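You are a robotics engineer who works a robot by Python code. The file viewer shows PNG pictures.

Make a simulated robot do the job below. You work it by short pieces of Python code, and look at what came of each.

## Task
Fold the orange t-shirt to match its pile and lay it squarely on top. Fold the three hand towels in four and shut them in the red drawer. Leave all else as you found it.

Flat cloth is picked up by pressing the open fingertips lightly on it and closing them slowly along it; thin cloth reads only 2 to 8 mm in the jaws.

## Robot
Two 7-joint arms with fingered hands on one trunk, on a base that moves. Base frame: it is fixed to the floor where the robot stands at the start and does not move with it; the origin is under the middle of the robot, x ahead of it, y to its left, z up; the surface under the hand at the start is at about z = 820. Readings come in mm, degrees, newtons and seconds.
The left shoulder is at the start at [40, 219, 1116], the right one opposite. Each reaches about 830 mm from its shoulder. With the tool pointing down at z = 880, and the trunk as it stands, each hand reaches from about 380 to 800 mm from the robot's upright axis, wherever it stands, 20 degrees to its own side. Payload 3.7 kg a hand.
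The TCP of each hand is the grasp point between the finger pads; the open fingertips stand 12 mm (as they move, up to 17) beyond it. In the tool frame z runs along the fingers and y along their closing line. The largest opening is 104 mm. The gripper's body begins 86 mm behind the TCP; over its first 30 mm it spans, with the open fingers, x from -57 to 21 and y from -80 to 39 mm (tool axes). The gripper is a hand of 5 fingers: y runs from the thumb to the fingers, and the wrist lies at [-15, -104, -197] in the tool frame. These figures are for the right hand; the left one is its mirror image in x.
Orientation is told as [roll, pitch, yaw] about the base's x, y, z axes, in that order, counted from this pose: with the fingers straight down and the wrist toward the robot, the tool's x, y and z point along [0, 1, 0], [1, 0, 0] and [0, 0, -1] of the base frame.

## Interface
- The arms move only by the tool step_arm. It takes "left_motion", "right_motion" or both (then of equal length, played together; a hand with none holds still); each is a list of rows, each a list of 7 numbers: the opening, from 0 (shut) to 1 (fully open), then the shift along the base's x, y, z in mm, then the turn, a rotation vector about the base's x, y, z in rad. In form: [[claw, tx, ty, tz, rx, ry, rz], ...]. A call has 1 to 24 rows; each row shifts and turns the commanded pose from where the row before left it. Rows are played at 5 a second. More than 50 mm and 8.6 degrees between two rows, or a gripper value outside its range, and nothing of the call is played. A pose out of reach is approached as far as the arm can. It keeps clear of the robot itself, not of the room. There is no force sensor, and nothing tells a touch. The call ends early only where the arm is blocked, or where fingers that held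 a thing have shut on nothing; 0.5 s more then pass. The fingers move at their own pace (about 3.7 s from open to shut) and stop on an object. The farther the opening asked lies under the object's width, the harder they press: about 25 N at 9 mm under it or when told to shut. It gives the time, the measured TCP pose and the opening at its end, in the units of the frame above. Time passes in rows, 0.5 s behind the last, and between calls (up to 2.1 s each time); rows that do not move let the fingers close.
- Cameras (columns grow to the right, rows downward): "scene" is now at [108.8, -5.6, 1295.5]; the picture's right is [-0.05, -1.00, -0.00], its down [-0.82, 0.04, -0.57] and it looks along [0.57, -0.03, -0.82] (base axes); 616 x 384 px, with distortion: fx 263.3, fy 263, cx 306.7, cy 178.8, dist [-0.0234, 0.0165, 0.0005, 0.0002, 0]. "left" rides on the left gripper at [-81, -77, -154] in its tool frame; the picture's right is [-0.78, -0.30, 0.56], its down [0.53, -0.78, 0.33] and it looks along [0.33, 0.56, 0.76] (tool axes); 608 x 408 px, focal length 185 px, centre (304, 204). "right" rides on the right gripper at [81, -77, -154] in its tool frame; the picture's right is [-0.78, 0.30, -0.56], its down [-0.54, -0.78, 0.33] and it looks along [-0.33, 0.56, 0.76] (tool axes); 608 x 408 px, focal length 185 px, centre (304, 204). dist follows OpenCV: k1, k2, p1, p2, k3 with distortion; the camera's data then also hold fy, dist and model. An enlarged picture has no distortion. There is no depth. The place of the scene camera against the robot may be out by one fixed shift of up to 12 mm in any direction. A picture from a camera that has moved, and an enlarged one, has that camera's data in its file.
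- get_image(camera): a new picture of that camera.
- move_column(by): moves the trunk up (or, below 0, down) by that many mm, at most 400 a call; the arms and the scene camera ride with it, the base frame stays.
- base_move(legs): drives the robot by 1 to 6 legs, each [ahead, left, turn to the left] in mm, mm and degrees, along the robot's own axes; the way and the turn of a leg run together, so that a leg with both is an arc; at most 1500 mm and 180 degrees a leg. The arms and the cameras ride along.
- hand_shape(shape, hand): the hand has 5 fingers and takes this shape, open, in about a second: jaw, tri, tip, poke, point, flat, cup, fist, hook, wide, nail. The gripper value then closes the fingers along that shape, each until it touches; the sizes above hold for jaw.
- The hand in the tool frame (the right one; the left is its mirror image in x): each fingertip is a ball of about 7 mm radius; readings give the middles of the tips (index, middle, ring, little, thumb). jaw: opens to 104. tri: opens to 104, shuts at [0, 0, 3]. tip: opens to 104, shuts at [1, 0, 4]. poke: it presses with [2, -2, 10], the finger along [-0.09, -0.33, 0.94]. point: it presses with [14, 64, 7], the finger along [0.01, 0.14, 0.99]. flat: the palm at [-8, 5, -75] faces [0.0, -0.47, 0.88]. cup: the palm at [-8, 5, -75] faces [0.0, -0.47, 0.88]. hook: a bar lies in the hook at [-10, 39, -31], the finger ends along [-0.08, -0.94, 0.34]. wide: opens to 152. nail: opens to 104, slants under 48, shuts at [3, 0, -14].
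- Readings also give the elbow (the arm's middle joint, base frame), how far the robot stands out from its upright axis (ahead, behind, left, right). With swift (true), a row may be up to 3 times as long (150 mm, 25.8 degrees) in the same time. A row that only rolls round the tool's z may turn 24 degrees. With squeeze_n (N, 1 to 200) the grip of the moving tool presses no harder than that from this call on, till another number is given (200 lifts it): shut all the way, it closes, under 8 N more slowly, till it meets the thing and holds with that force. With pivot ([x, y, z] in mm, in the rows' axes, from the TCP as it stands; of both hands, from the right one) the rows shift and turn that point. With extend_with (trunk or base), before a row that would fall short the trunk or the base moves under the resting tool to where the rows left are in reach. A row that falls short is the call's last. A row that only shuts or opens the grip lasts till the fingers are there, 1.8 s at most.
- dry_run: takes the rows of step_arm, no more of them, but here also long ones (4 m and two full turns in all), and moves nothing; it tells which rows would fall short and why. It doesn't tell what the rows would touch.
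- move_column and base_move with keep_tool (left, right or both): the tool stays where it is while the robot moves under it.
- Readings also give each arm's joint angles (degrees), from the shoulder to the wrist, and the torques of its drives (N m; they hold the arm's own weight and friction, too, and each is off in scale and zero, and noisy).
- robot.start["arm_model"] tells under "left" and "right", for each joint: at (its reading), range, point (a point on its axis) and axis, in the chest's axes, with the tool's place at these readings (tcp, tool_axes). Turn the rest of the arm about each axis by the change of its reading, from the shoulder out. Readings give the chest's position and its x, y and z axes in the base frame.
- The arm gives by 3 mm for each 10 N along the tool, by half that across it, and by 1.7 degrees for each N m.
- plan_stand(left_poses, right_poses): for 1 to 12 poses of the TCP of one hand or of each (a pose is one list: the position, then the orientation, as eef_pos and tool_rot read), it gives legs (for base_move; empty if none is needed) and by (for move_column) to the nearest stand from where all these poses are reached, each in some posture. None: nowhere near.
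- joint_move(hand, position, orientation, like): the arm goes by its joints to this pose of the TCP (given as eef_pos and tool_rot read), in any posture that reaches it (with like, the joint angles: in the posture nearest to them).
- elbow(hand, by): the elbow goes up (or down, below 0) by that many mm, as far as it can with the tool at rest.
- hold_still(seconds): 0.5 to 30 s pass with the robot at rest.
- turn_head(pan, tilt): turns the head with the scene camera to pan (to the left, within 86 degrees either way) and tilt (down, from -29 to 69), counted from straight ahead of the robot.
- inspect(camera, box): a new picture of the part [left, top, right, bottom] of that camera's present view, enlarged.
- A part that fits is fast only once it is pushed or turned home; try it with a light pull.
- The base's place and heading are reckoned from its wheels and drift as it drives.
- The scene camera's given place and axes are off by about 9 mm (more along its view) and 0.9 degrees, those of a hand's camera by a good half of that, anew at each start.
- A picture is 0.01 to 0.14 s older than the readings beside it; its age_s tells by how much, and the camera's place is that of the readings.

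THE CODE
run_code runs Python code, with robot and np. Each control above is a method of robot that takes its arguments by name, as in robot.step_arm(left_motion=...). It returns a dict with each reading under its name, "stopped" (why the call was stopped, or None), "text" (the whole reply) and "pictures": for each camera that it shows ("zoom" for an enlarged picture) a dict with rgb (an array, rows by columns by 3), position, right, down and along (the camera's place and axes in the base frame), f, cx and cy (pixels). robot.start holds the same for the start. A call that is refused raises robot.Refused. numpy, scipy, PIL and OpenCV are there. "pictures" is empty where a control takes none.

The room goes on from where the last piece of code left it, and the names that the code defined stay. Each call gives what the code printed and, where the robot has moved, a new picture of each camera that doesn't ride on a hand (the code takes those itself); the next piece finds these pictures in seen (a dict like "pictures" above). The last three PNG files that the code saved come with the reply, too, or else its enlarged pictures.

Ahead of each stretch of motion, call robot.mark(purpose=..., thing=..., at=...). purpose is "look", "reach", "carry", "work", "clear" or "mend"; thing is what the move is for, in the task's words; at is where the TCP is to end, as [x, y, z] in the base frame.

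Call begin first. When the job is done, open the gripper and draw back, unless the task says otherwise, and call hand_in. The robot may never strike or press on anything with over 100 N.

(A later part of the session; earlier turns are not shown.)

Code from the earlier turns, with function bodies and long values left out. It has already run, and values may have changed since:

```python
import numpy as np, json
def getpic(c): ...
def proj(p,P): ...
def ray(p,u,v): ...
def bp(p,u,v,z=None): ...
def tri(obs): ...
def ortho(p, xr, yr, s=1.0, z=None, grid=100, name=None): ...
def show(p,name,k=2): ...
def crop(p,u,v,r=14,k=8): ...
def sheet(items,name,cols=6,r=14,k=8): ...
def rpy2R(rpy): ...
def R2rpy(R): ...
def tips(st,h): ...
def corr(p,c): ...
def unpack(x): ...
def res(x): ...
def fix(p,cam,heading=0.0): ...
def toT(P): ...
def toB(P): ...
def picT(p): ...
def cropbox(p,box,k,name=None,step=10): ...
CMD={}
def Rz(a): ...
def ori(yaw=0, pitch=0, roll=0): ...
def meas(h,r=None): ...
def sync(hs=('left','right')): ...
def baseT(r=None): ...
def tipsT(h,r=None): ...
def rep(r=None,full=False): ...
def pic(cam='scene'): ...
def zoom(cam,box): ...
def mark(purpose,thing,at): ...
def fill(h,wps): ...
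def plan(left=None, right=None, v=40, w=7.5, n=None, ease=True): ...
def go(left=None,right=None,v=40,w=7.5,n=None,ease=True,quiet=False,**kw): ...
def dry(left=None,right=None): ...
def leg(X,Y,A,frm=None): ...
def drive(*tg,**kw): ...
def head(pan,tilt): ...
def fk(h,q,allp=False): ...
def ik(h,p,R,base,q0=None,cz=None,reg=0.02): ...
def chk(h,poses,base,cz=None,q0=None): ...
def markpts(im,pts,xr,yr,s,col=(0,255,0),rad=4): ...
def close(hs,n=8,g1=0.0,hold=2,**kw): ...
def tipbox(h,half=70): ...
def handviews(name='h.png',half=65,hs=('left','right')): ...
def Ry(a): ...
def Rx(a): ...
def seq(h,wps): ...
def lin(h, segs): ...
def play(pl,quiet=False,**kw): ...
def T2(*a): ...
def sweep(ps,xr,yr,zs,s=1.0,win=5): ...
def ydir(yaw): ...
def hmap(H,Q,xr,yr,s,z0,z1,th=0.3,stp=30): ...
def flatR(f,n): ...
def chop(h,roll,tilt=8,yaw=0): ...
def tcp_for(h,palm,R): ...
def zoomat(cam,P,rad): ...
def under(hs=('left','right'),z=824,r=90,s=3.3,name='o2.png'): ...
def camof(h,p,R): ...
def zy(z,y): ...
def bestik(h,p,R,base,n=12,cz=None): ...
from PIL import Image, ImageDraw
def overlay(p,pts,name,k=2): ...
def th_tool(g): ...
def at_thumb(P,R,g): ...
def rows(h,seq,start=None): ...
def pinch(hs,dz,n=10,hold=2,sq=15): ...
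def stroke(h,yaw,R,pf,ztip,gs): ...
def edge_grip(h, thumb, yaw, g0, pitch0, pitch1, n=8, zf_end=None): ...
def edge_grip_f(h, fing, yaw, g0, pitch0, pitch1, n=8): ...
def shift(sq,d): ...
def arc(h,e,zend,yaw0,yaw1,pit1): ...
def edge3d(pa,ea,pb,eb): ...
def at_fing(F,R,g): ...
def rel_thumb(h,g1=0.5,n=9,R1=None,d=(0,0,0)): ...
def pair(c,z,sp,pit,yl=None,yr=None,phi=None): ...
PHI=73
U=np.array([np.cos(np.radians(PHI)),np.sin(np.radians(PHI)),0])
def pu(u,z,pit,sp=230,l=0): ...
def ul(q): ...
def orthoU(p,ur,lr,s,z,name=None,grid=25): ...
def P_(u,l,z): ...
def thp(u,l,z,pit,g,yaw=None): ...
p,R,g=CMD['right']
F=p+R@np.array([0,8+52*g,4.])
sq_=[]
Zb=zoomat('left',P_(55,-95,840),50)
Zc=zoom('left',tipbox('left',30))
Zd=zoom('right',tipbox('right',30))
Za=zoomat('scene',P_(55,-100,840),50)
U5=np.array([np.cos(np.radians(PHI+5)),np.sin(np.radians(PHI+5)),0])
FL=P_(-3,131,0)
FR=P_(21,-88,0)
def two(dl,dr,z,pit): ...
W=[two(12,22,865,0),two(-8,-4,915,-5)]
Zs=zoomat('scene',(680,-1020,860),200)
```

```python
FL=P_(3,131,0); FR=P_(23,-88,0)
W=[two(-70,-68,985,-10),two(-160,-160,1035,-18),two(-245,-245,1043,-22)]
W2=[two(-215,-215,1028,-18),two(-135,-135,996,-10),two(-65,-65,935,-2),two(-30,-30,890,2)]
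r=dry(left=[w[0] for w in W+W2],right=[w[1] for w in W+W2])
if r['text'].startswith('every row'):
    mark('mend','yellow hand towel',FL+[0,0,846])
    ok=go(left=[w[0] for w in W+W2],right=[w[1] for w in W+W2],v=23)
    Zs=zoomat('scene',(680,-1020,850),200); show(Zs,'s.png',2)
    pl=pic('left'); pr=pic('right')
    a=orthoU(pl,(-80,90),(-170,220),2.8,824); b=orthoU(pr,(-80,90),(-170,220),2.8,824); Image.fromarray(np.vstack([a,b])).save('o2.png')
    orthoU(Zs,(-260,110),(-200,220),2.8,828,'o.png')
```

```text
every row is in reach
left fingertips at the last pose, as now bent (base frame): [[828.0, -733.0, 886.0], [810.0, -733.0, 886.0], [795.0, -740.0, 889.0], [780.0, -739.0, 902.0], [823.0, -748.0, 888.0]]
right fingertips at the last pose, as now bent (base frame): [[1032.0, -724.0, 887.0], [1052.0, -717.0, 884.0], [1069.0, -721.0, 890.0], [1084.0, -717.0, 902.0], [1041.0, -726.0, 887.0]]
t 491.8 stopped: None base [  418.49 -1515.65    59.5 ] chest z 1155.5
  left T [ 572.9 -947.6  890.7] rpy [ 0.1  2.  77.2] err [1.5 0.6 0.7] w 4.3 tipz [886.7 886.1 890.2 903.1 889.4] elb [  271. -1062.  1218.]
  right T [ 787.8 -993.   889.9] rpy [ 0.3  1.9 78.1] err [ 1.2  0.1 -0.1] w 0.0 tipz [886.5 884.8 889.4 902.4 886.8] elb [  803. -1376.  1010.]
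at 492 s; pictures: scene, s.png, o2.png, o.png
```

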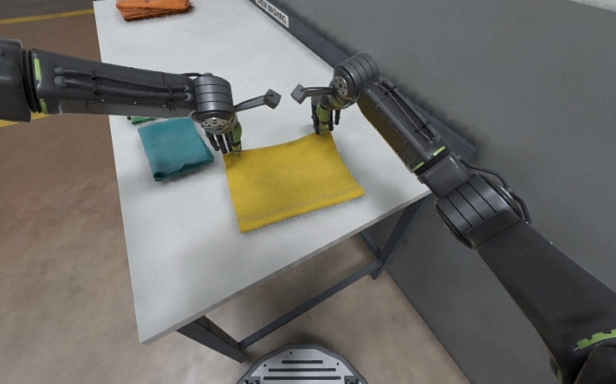

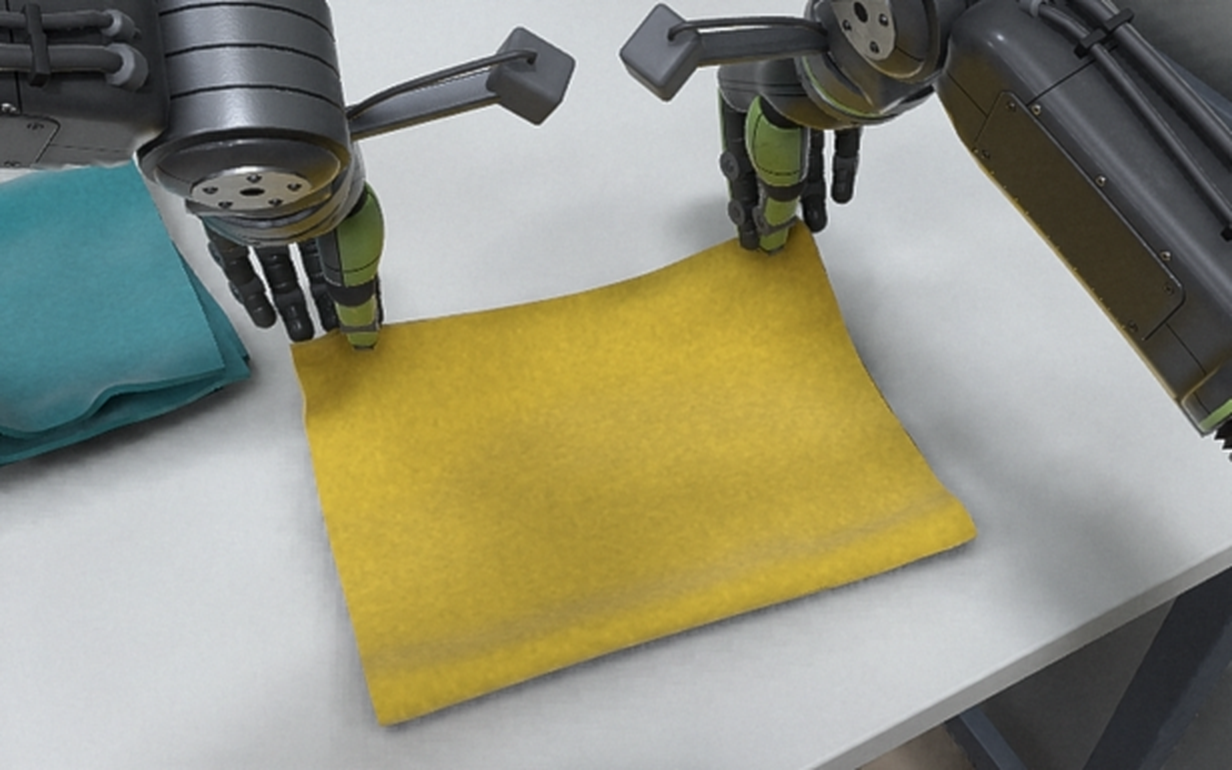

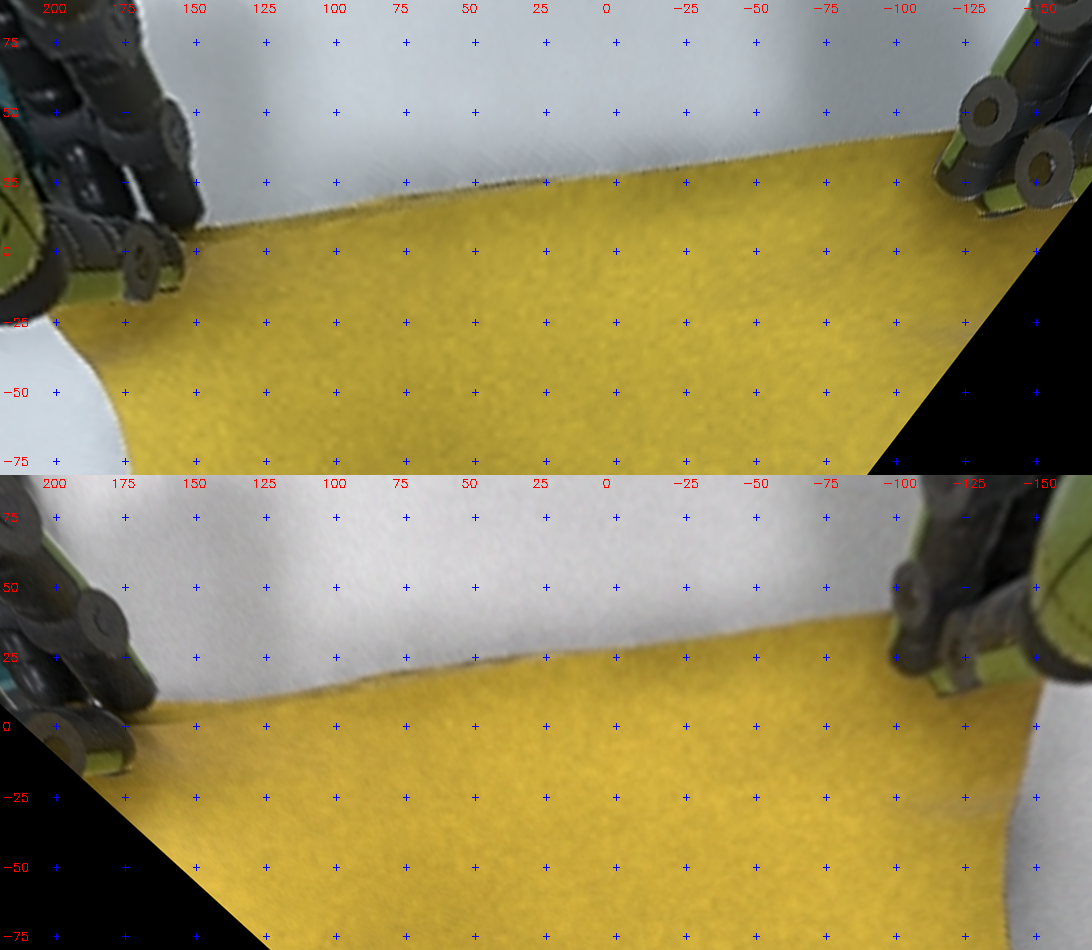

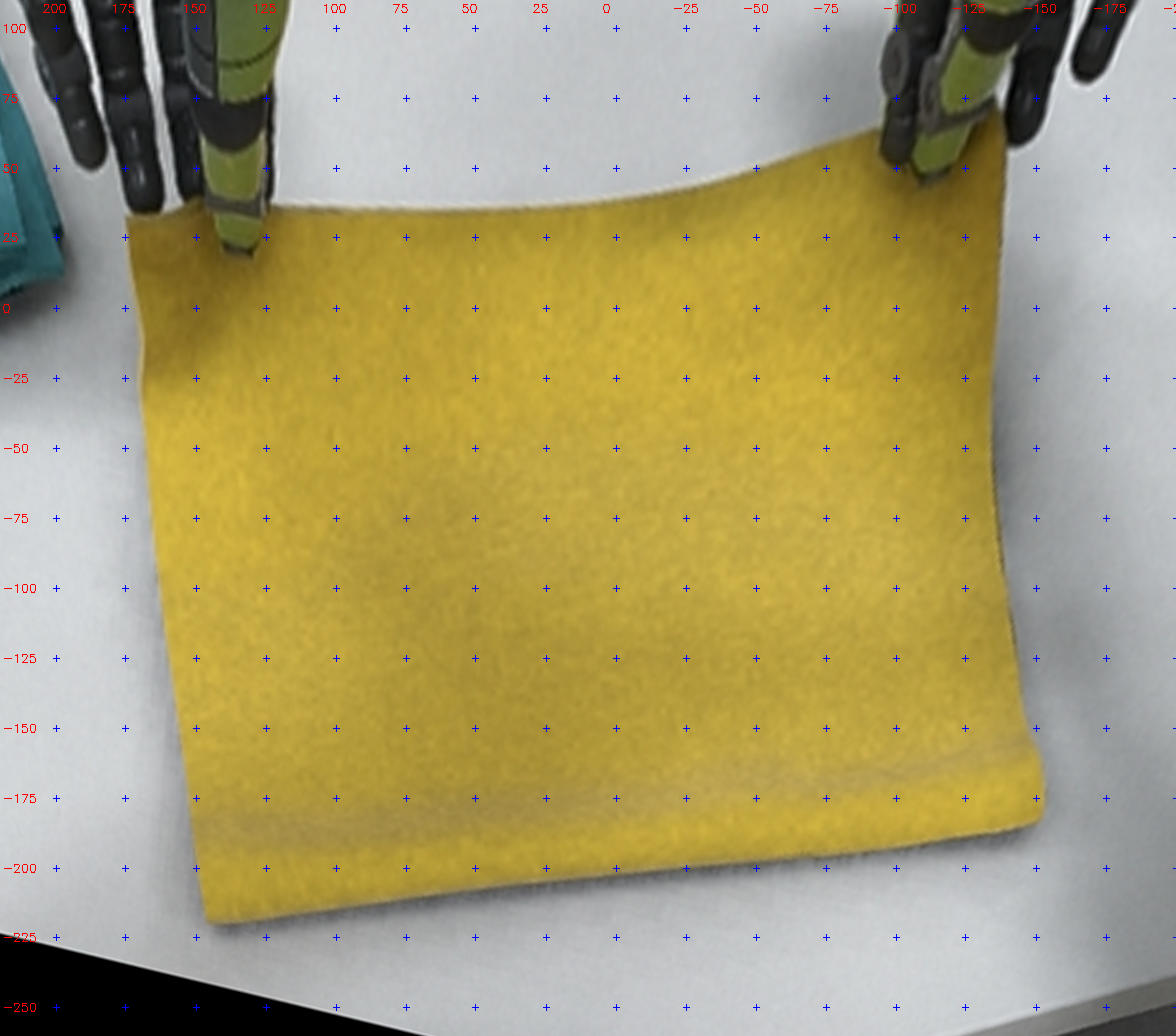

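```python
W=[two(-10,-10,862,0),(( FL+[0,0,840],ori(PHI+4,-2),0),(FR+[0,0,834],ori(PHI+5,-3),0))]
mark('mend','yellow hand towel',FL+[0,0,840])
go(left=[w[0] for w in W],right=[w[1] for w in W],v=14)
handviews('a.png',half=60)
rl=rel_thumb('left',0.45,8,ori(PHI+4,-8),(0,0,0)); rr=rel_thumb('right',0.45,8,ori(PHI+5,-9),(0,0,0))
mark('clear','yellow hand towel',rl[-1][0])
play({'left':rl,'right':rr})
handviews(half=60)
Zs=zoomat('scene',(680,-1020,850),200); show(Zs,'s.png',2)
```

```text
t 493.4 stopped: None base [  418.49 -1515.65    59.5 ] chest z 1155.9
  left T [ 578.6 -919.   840.3] rpy [-0.1 -1.8 77.1] err [ 1.  -0.1  0.3] w 4.3 tipz [836.9 836.3 840.  852.9 838.6] elb [  285. -1057.  1180.]
  right T [ 793.7 -963.7  835.1] rpy [-0.1 -3.  78.2] err [ 0.8 -0.   1.1] w 0.0 tipz [831.7 830.6 834.9 848.1 831.8] elb [  785. -1373.   994.]
t 495.5 stopped: None base [  418.49 -1515.65    59.5 ] chest z 1155.8
  left T [ 582.9 -899.2  844.9] rpy [ 0.2 -8.1 77.1] err [0.9 0.5 0.9] w 46.0 tipz [845.9 845.5 849.8 861.3 837. ] elb [  287. -1058.  1176.]
  right T [ 798.1 -944.1  839.4] rpy [ 0.2 -9.  77.8] err [1.2 0.5 1.1] w 52.4 tipz [839.5 840.7 843.7 856.8 830.6] elb [  781. -1374.   991.]
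at 496 s; pictures: scene, a.png, h.png, s.png
```

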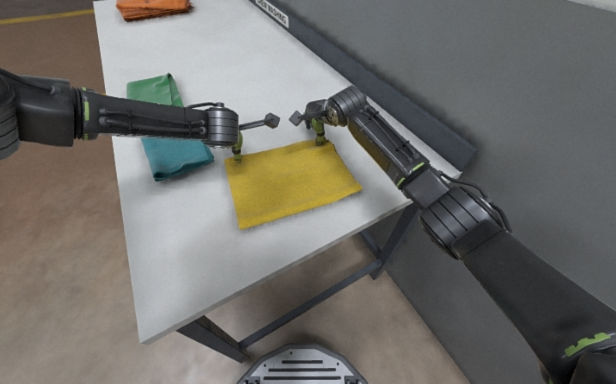

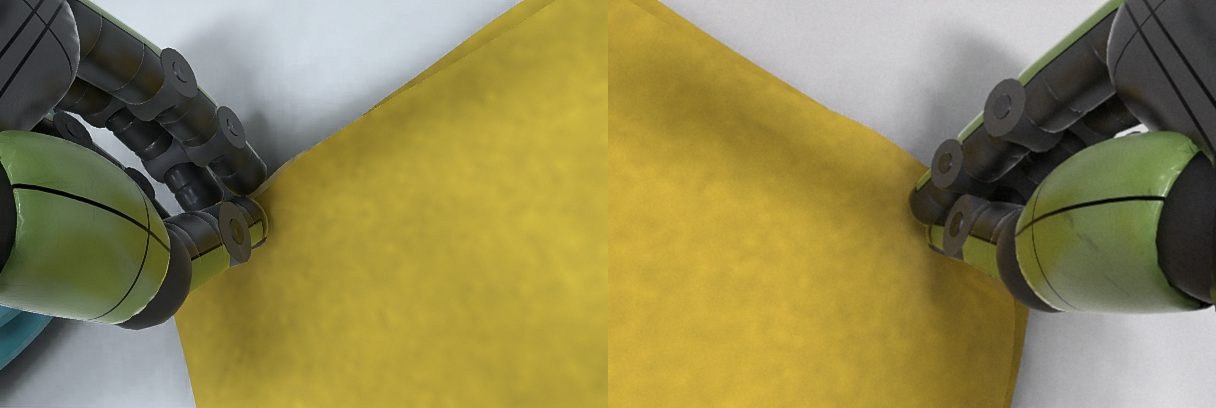

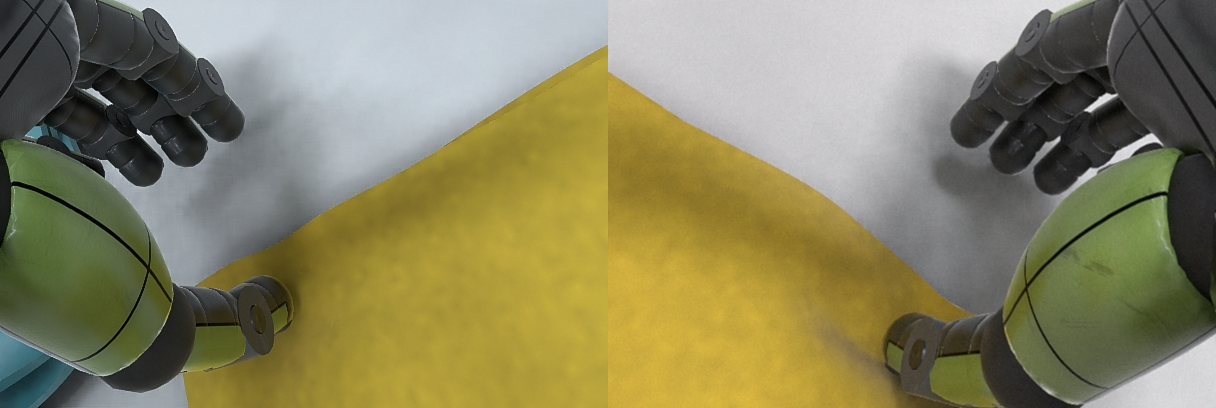

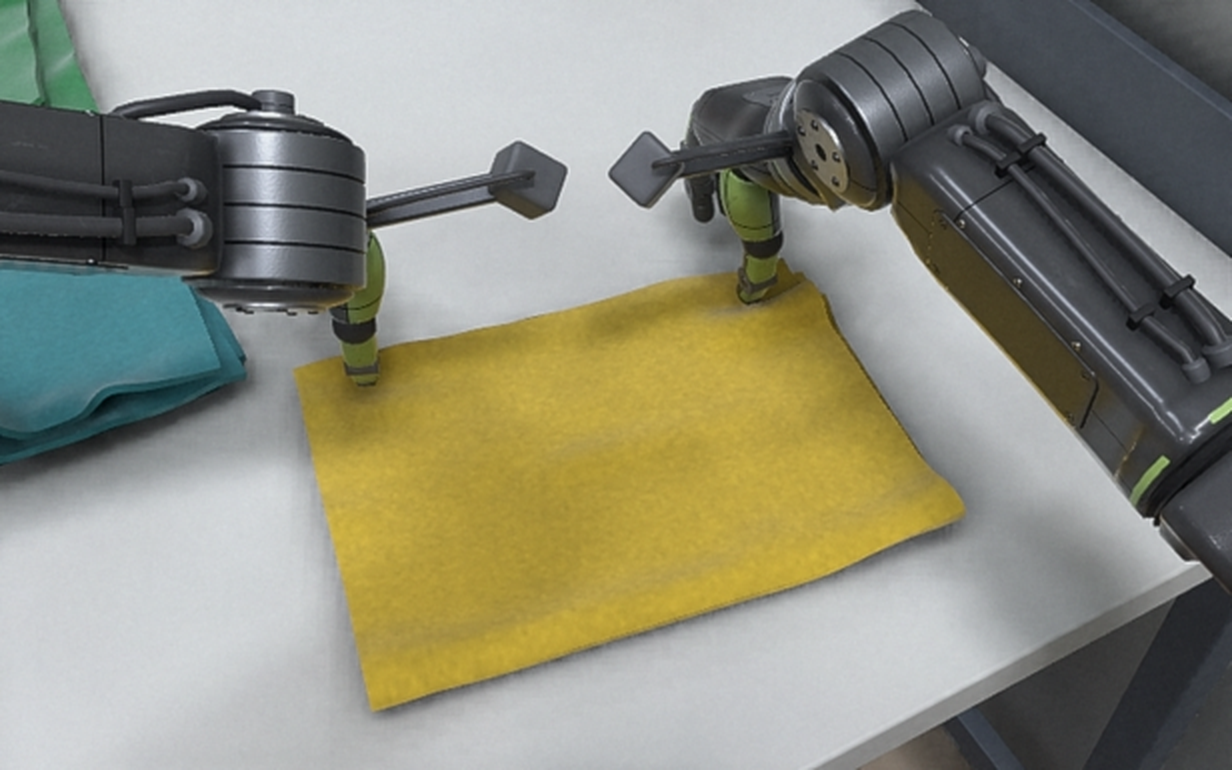

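```python
b=baseT(); hb=np.radians(b[2]); fw=np.array([np.cos(hb),np.sin(hb),0]); lf=np.array([-fw[1],fw[0],0]); B0=np.array([b[0],b[1],0])
def rb(f,l,z): return B0+fw*f+lf*l+[0,0,z]
L=[(CMD['left'][0]+[0,0,35],ori(PHI+2,-8),0.45),(rb(520,120,945),ori(b[2]-20,-6),0.45)]
Rr=[(CMD['right'][0]+[0,0,38],ori(PHI+5,-8),0.45),(rb(500,-150,945),ori(b[2]+14,-6),0.45)]
r=dry(left=L,right=Rr)
if r['text'].startswith('every row'):
    mark('clear','yellow hand towel',L[-1][0])
    go(left=L,right=Rr,v=38)
    Zs=zoomat('scene',(680,-1020,850),200); show(Zs,'a.png',2)
    mark('reach','yellow hand towel',(500,-850,945))
    drive((70,-1505,32),(-40,-1160,5),(-20,-970,0))
    Zs=zoomat('scene',(600,-950,830),300); show(Zs,'s.png',2)
    ortho(Zs,(250,900),(-1280,-620),1.6,z=828,grid=50,name='o.png')
```

```text
every row is in reach
left fingertips at the last pose, as now bent (base frame): [[868.0, -774.0, 945.0], [854.0, -764.0, 945.0], [840.0, -755.0, 949.0], [828.0, -746.0, 961.0], [829.0, -821.0, 939.0]]
right fingertips at the last pose, as now bent (base frame): [[1098.0, -849.0, 944.0], [1115.0, -849.0, 944.0], [1132.0, -848.0, 948.0], [1147.0, -847.0, 960.0], [1104.0, -910.0, 939.0]]
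t 498.2 stopped: None base [  418.49 -1515.65    59.5 ] chest z 1155.2
  left T [  580.4 -1006.2   945.9] rpy [ 0.1 -6.1 39.5] err [1.4 0.5 0.9] w 46.2 tipz [945.9 945.4 949.7 961.2 939. ] elb [  203. -1071.  1246.]
  right T [  803.7 -1160.8   945.1] rpy [ 0.1 -6.  73.5] err [2.2 0.1 0.1] w 47.0 tipz [943.6 944.8 947.9 961.  938. ] elb [  876. -1517.   976.]
t 504.2 stopped: None base [ -25.05 -982.18    0.4 ] chest z 1155.2
  left T [ 498.3 -856.3  945.1] rpy [ -0.   -6.1 -19.3] err [0. 0. 0.] w 46.2 tipz [945.1 944.6 948.8 960.3 938.2] elb [ 248. -568. 1245.]
  right T [  481.3 -1126.6   945. ] rpy [-0.  -6.1 14.6] err [0. 0. 0.] w 47.0 tipz [943.5 944.8 947.9 961.  937.8] elb [  214. -1374.   976.]
at 504 s; pictures: scene, a.png, s.png, o.png
```

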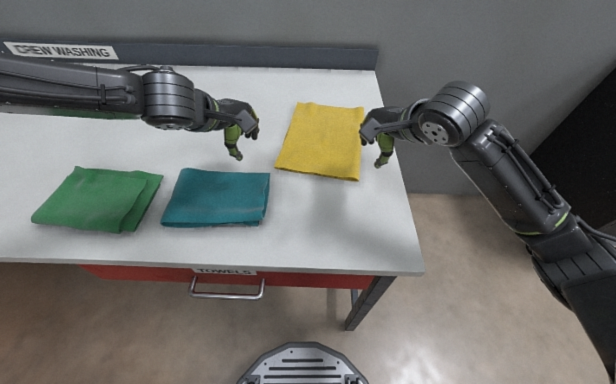

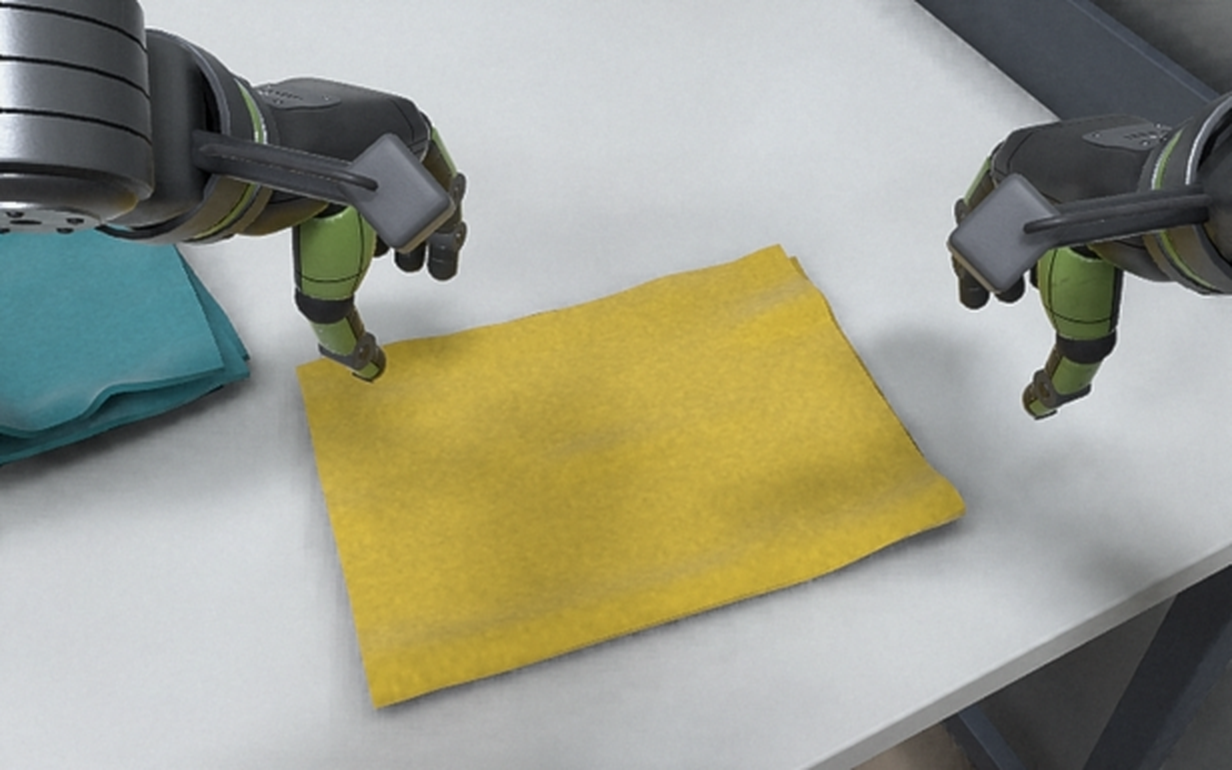

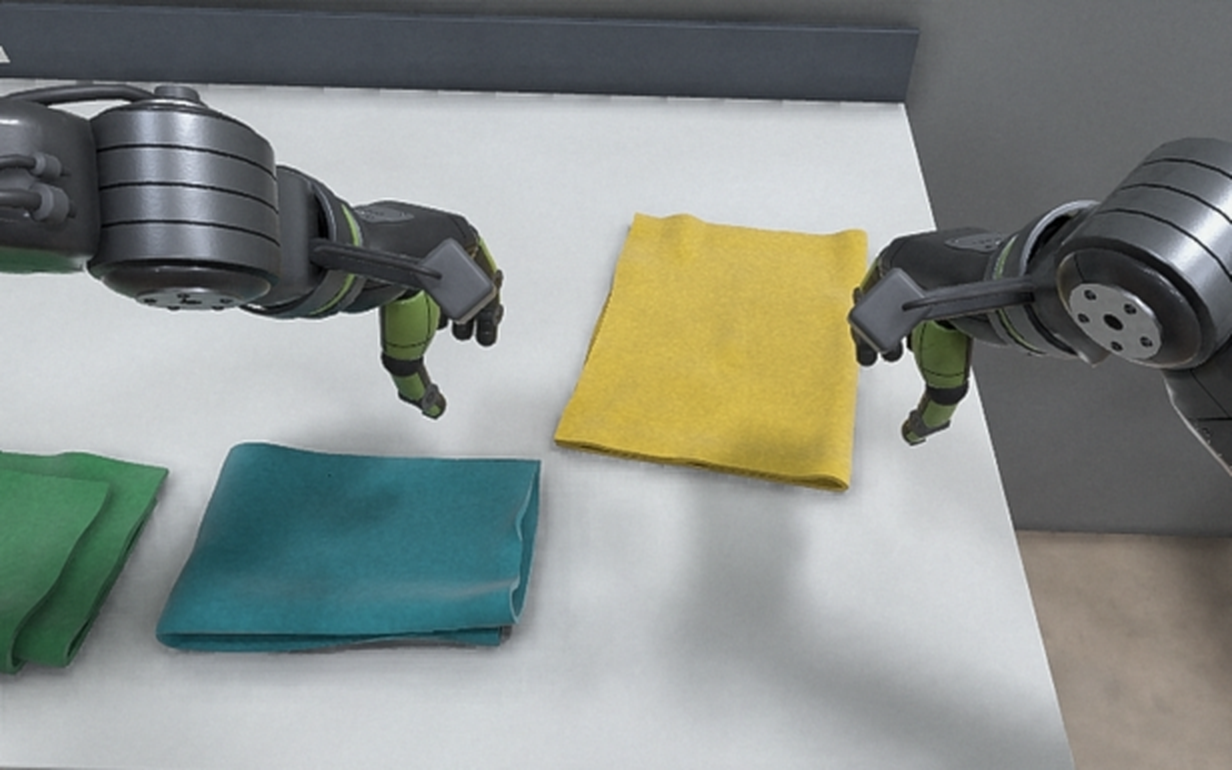

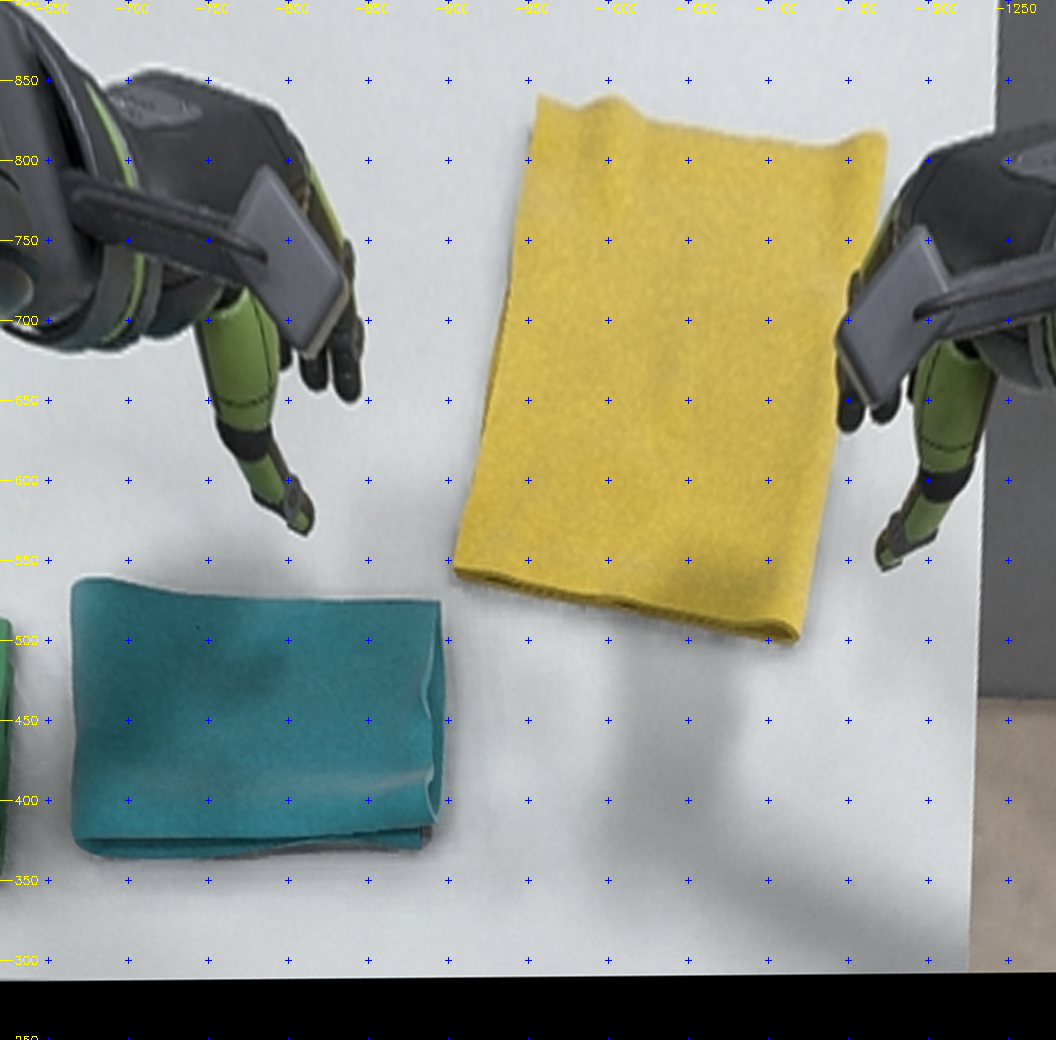

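```python
def edge_grip2(thumb,yaw,roll,g0,pitch0,pitch1,n=9,lift=5,f0=0.6):
    R0=ori(yaw,pitch0,roll); p0=at_thumb(thumb,R0,g0); F=p0+R0@np.array([0,8+52*g0,4.]); out=[]
    for f_ in np.linspace(0,1,n+1)[1:]:
        g=g0*(1-f_); R=ori(yaw,pitch0+(pitch1-pitch0)*f_,roll); gy=max(g,0.1)
        p=F-R@np.array([0,8+52*gy,4.]); th=p+R@th_tool(gy)
        zt=thumb[2]+max(0,f_-f0)/(1-f0)*lift
        out.append((p+[0,0,max(0,zt-th[2])],R,g))
    return (p0,R0,g0),out
def camclear(a,b):
    return np.linalg.norm((a[0]+a[1]@np.array([-81,-77,-154.]))-(b[0]+b[1]@np.array([81,-77,-154.])))
stl,cll=edge_grip2((527,-921,827.5),-26,-6,0.5,-5.5,-10)
str_,clr=edge_grip2((492,-1090,825.5),4,6,0.5,-5.5,-10)
print(camclear(stl,str_),camclear(cll[-1],clr[-1]),np.linalg.norm(cll[-1][0]-clr[-1][0]))
L=[(stl[0]+[0,0,50],stl[1],0.5)]; Rr=[(str_[0]+[0,0,50],str_[1],0.5)]
r=dry(left=L+[stl,cll[-1]],right=Rr+[str_,clr[-1]])
if r['text'].startswith('every row'):
    mark('reach','yellow hand towel',stl[0])
    go(left=L,right=Rr,v=32)
    under(z=825,r=90)
    handviews(half=80)
```

```text
79.15581317351553 74.61671878622442 145.33374547417282
every row is in reach
left fingertips at the last pose, as now bent (base frame): [[853.0, -749.0, 840.0], [857.0, -733.0, 839.0], [859.0, -716.0, 841.0], [862.0, -700.0, 851.0], [794.0, -734.0, 830.0]]
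right fingertips at the last pose, as now bent (base frame): [[862.0, -866.0, 838.0], [869.0, -882.0, 836.0], [875.0, -898.0, 839.0], [881.0, -913.0, 849.0], [808.0, -893.0, 828.0]]
t 505.6 stopped: None base [ -25.08 -982.28    0.4 ] chest z 1154.8
  left T [ 557.3 -936.2  884.6] rpy [ -5.9  -5.5 -26. ] err [ 0.  -0.9  0.4] w 50.9 tipz [884.2 882.2 884.7 895.6 878.6] elb [ 303. -642. 1204.]
  right T [  525.1 -1089.1   881.7] rpy [ 5.8 -5.6  4. ] err [-0.3 -1.  -0.5] w 51.6 tipz [882.  879.1 881.9 893.3 875.5] elb [  219. -1327.   945.]
at 506 s; pictures: scene, o2.png, h.png
```

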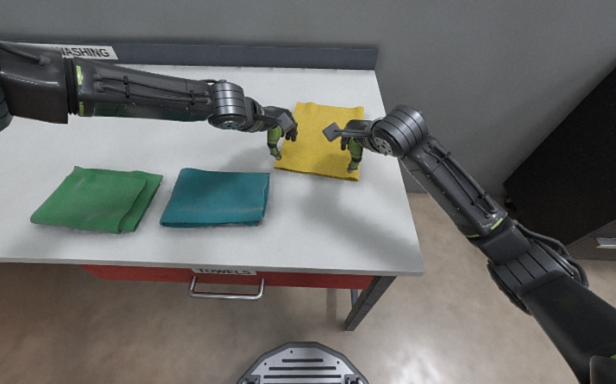

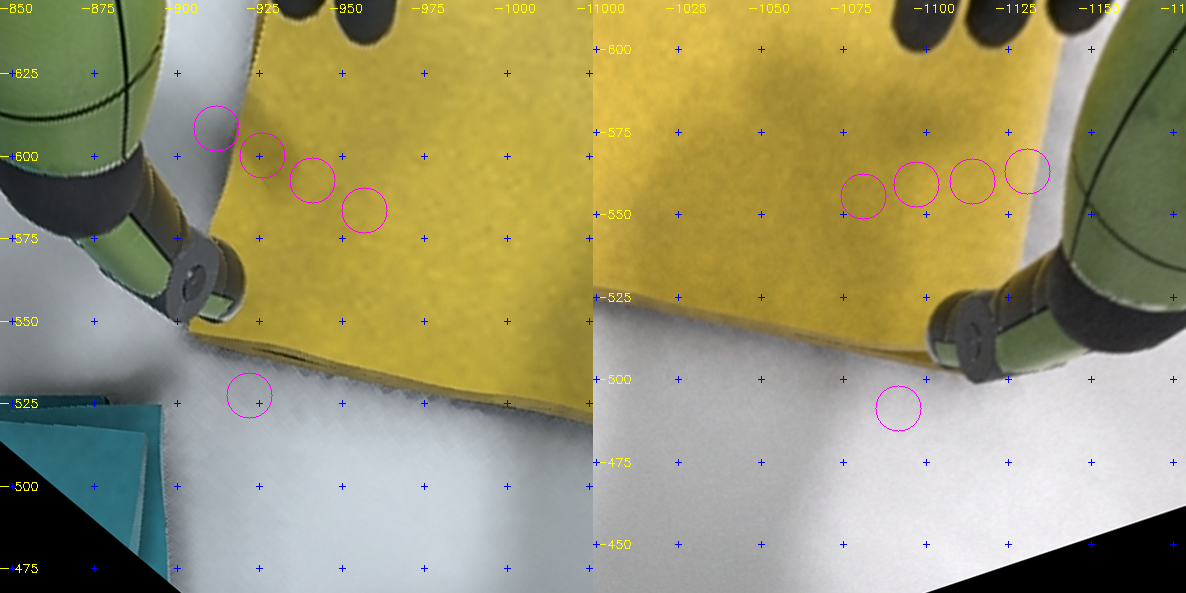

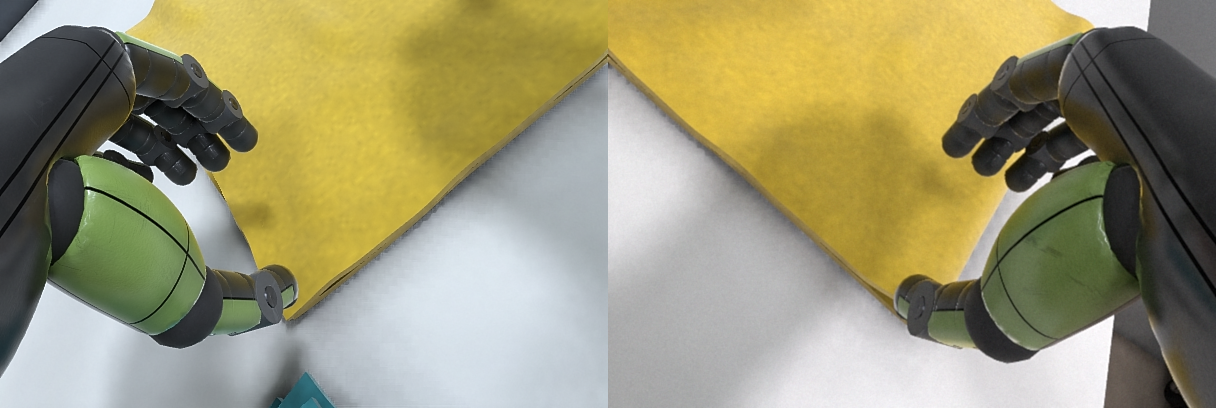

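```python
stl,cll=edge_grip2((530,-926,827.5),-24,-6,0.5,-5.5,-10)
str_,clr=edge_grip2((495,-1090,825.5),2,6,0.5,-5.5,-10)
print(camclear(stl,str_),camclear(cll[-1],clr[-1]),np.linalg.norm(cll[-1][0]-clr[-1][0]))
play({'left':lin('left',[(stl[0]+[0,0,20],stl[1],0.5,2),(stl[0]+[0,0,6],None,None,1),(stl[0],None,None,2)]),
      'right':lin('right',[(str_[0]+[0,0,20],str_[1],0.5,2),(str_[0]+[0,0,6],None,None,1),(str_[0],None,None,2)])})
handviews(half=55)
```

```text
69.23746533651034 65.29536274369389 144.10991525811409
t 507.1 stopped: None base [ -25.08 -982.28    0.4 ] chest z 1154.9
  left T [ 560.6 -940.4  835.8] rpy [ -6.   -5.5 -24.2] err [-0.1 -1.1  1.6] w 51.5 tipz [835.4 833.4 835.9 846.7 830.3] elb [ 310. -651. 1163.]
  right T [  528.5 -1090.3   833. ] rpy [ 5.8 -5.5  2.2] err [ 0.  -1.1  0.8] w 51.8 tipz [833.3 832.6 833.1 844.5 826.8] elb [  204. -1322.   928.]
at 507 s; pictures: scene, h.png
```

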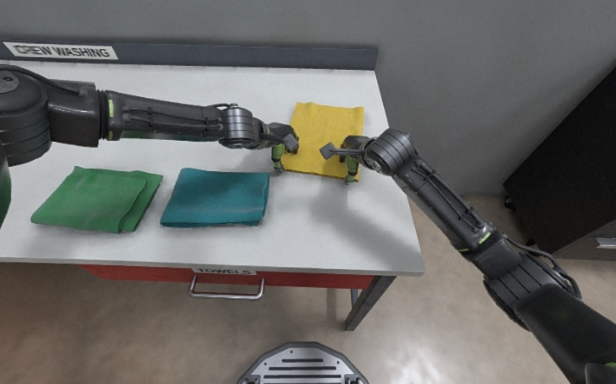

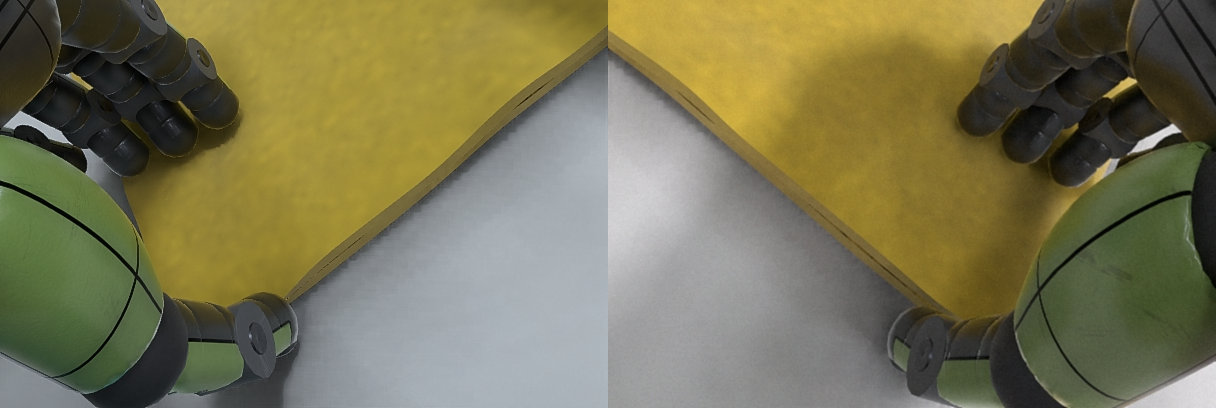

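```python
a_=shift(cll,(0,0,-1)); b_=shift(clr,(0,0,-1))
mark('reach','yellow hand towel',a_[-1][0])
play({'left':a_+[a_[-1]]*2,'right':b_+[b_[-1]]*2},squeeze_n=15)
handviews(half=55)
Zs=zoomat('scene',(600,-1020,835),150); show(Zs,'s.png',2)
```

```text
t 510.4 stopped: None base [ -25.08 -982.28    0.4 ] chest z 1154.8
  left T [ 578.9 -948.4  837.6] rpy [ -6. -10. -24.] err [-0.6 -0.7  0.4] w 9.4 tipz [837.8 835.1 834.7 847.  836.2] elb [ 310. -649. 1146.]
  right T [  548.8 -1089.4   835.9] rpy [  6.  -10.    1.8] err [-0.2 -1.   0.7] w 9.8 tipz [834.9 833.  834.3 845.  833.3] elb [  203. -1319.   926.]
at 510 s; pictures: scene, h.png, s.png
```

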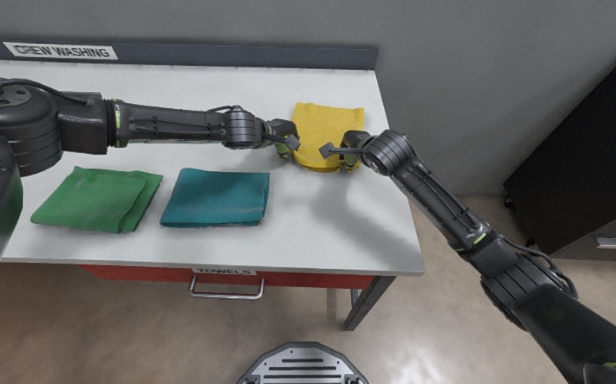

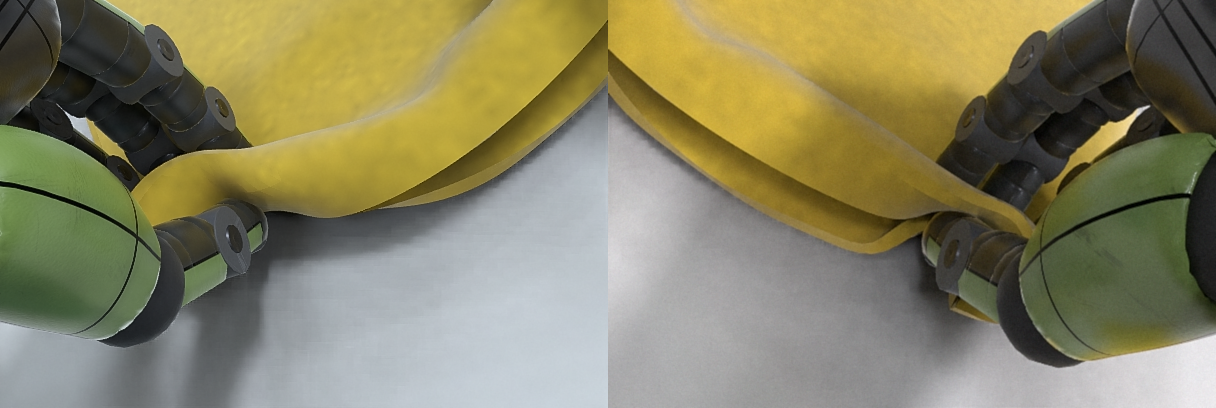

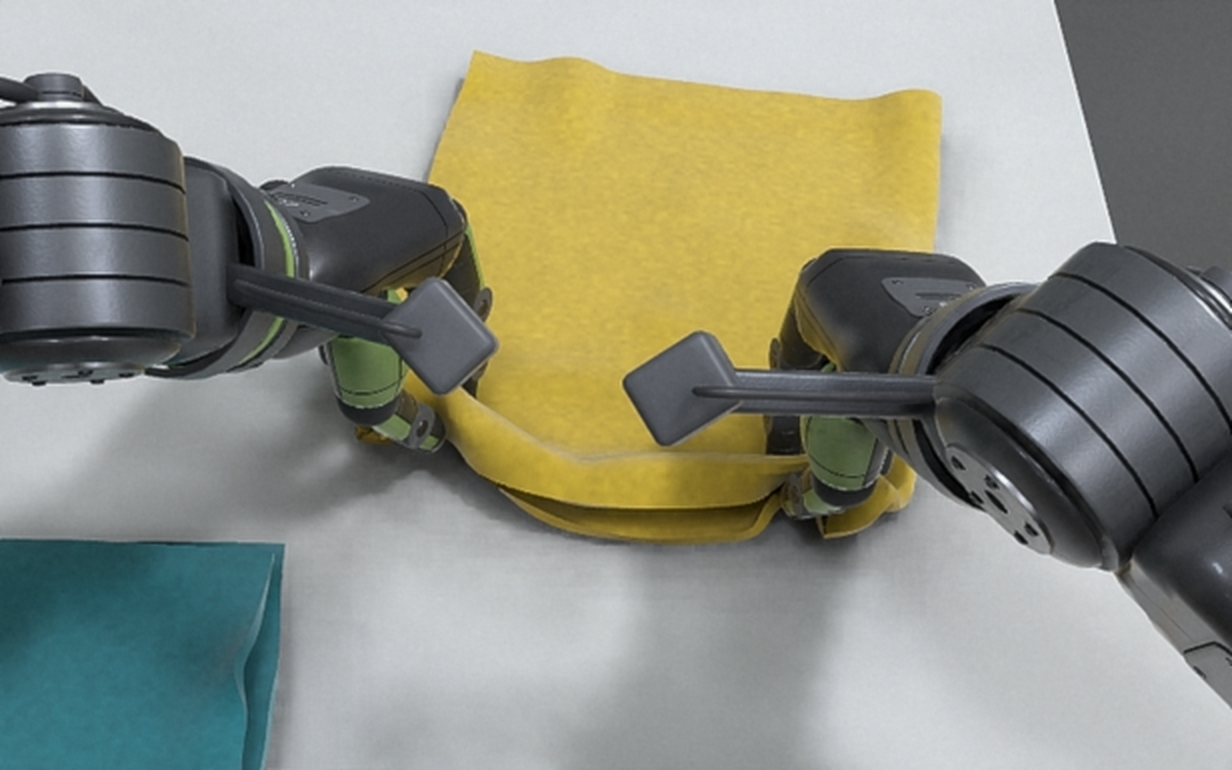

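```python
def pr2(c,z,sp,phi,pit,dy=10,roll=7):
    lv=np.array([-np.sin(np.radians(phi)),np.cos(np.radians(phi)),0]); c=np.array([c[0],c[1],z],float)
    return (c+lv*sp/2,ori(phi-dy,pit,-roll),0),(c-lv*sp/2,ori(phi+dy,pit,roll),0)
W=[pr2((560,-1019),860,150,-11.5,-13,12,6),pr2((520,-1022),890,155,-9,-18,10,6)]
print([round(camclear(*w)) for w in W])
mark('work','yellow hand towel',(530,-970,855))
go(left=[w[0] for w in W],right=[w[1] for w in W],v=20)
handviews(half=70)
Zs=zoomat('scene',(580,-1020,850),170); show(Zs,'s.png',2)
```

```text
[70, 71]
t 511.9 stopped: None base [ -25.08 -982.28    0.4 ] chest z 1155.5
  left T [ 531.4 -946.2  889.8] rpy [ -6.  -17.9 -19.2] err [-0.7 -0.7 -0.2] w 7.2 tipz [888.9 888.1 887.9 898.9 887.6] elb [ 287. -602. 1138.]
  right T [  507.7 -1099.4   889.3] rpy [  6.  -17.7   0.8] err [-0.2 -0.8 -0.7] w 6.0 tipz [889.8 887.4 887.8 898.6 885.9] elb [  180. -1347.   926.]
at 512 s; pictures: scene, h.png, s.png
```

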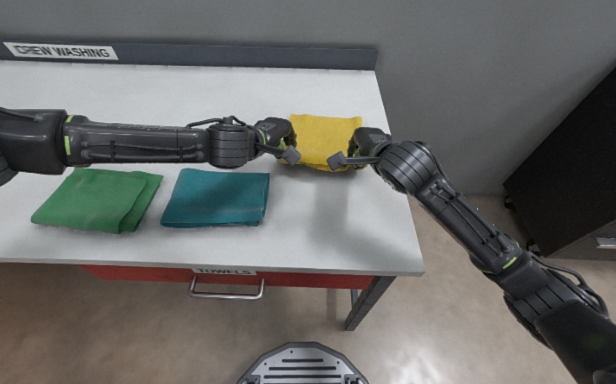

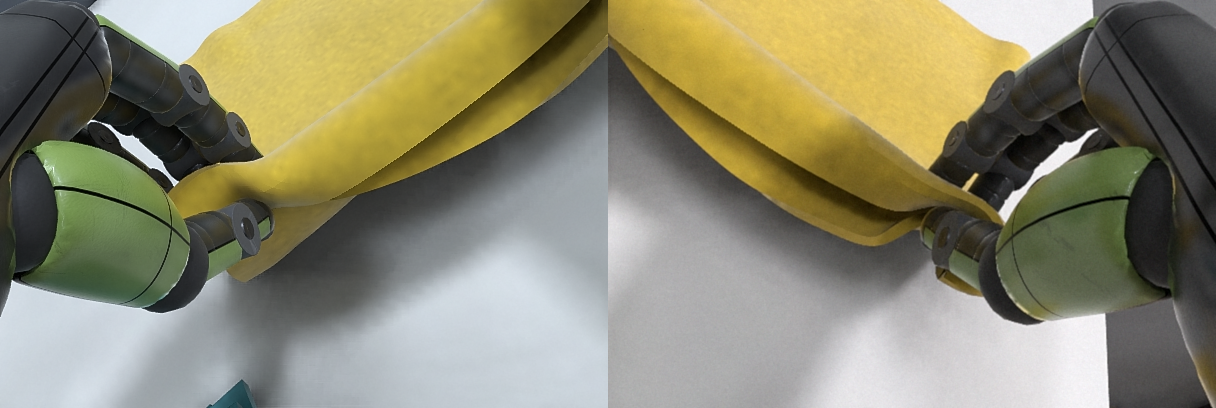

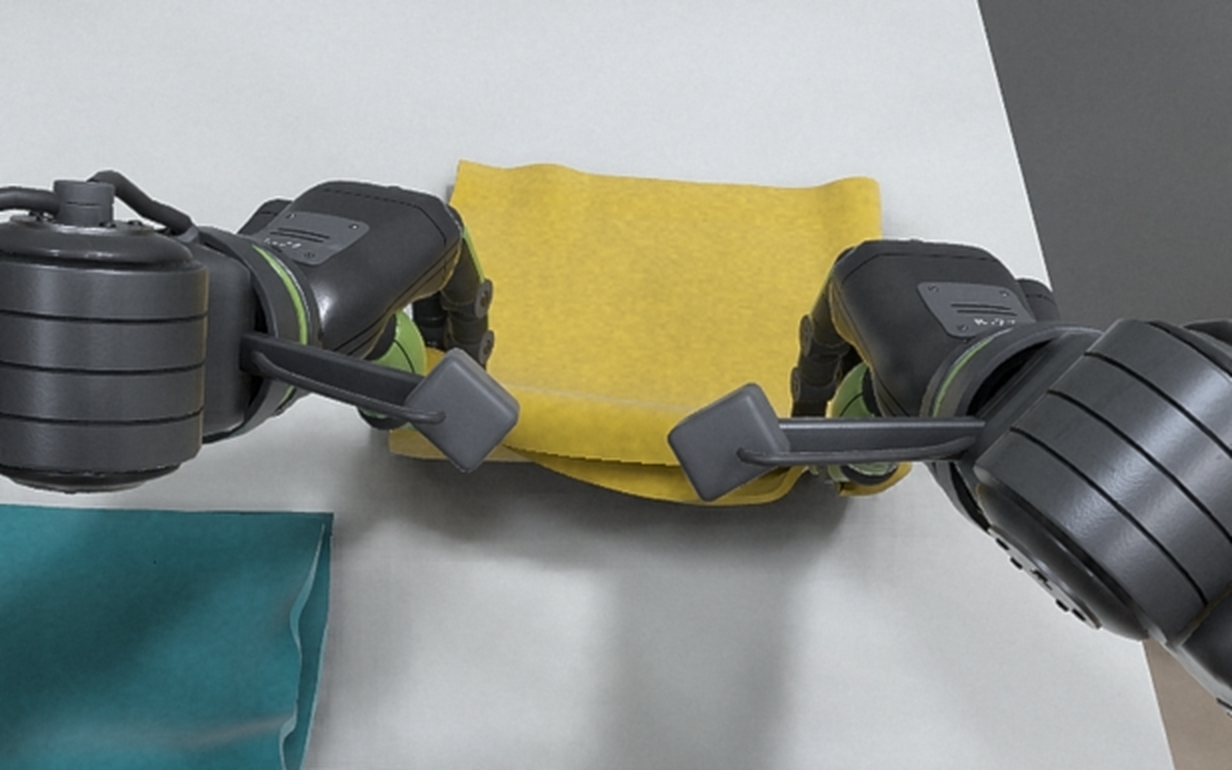

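```python
Zl=zoom('left',tipbox('left',70)); show(Zl,'a.png',2)
Zr=zoomat('right',(530,-950,860),80); show(Zr,'b.png',2)
Zs2=zoomat('scene',(530,-950,860),70); show(Zs2,'s.png',2)
print(T2((Zl,2*240,2*282),(Zs,390,453)))
```

```text
(array([ 554., -918.,  838.]), array([2.6, 2.6]))
at 512 s; pictures: a.png, b.png, s.png
```

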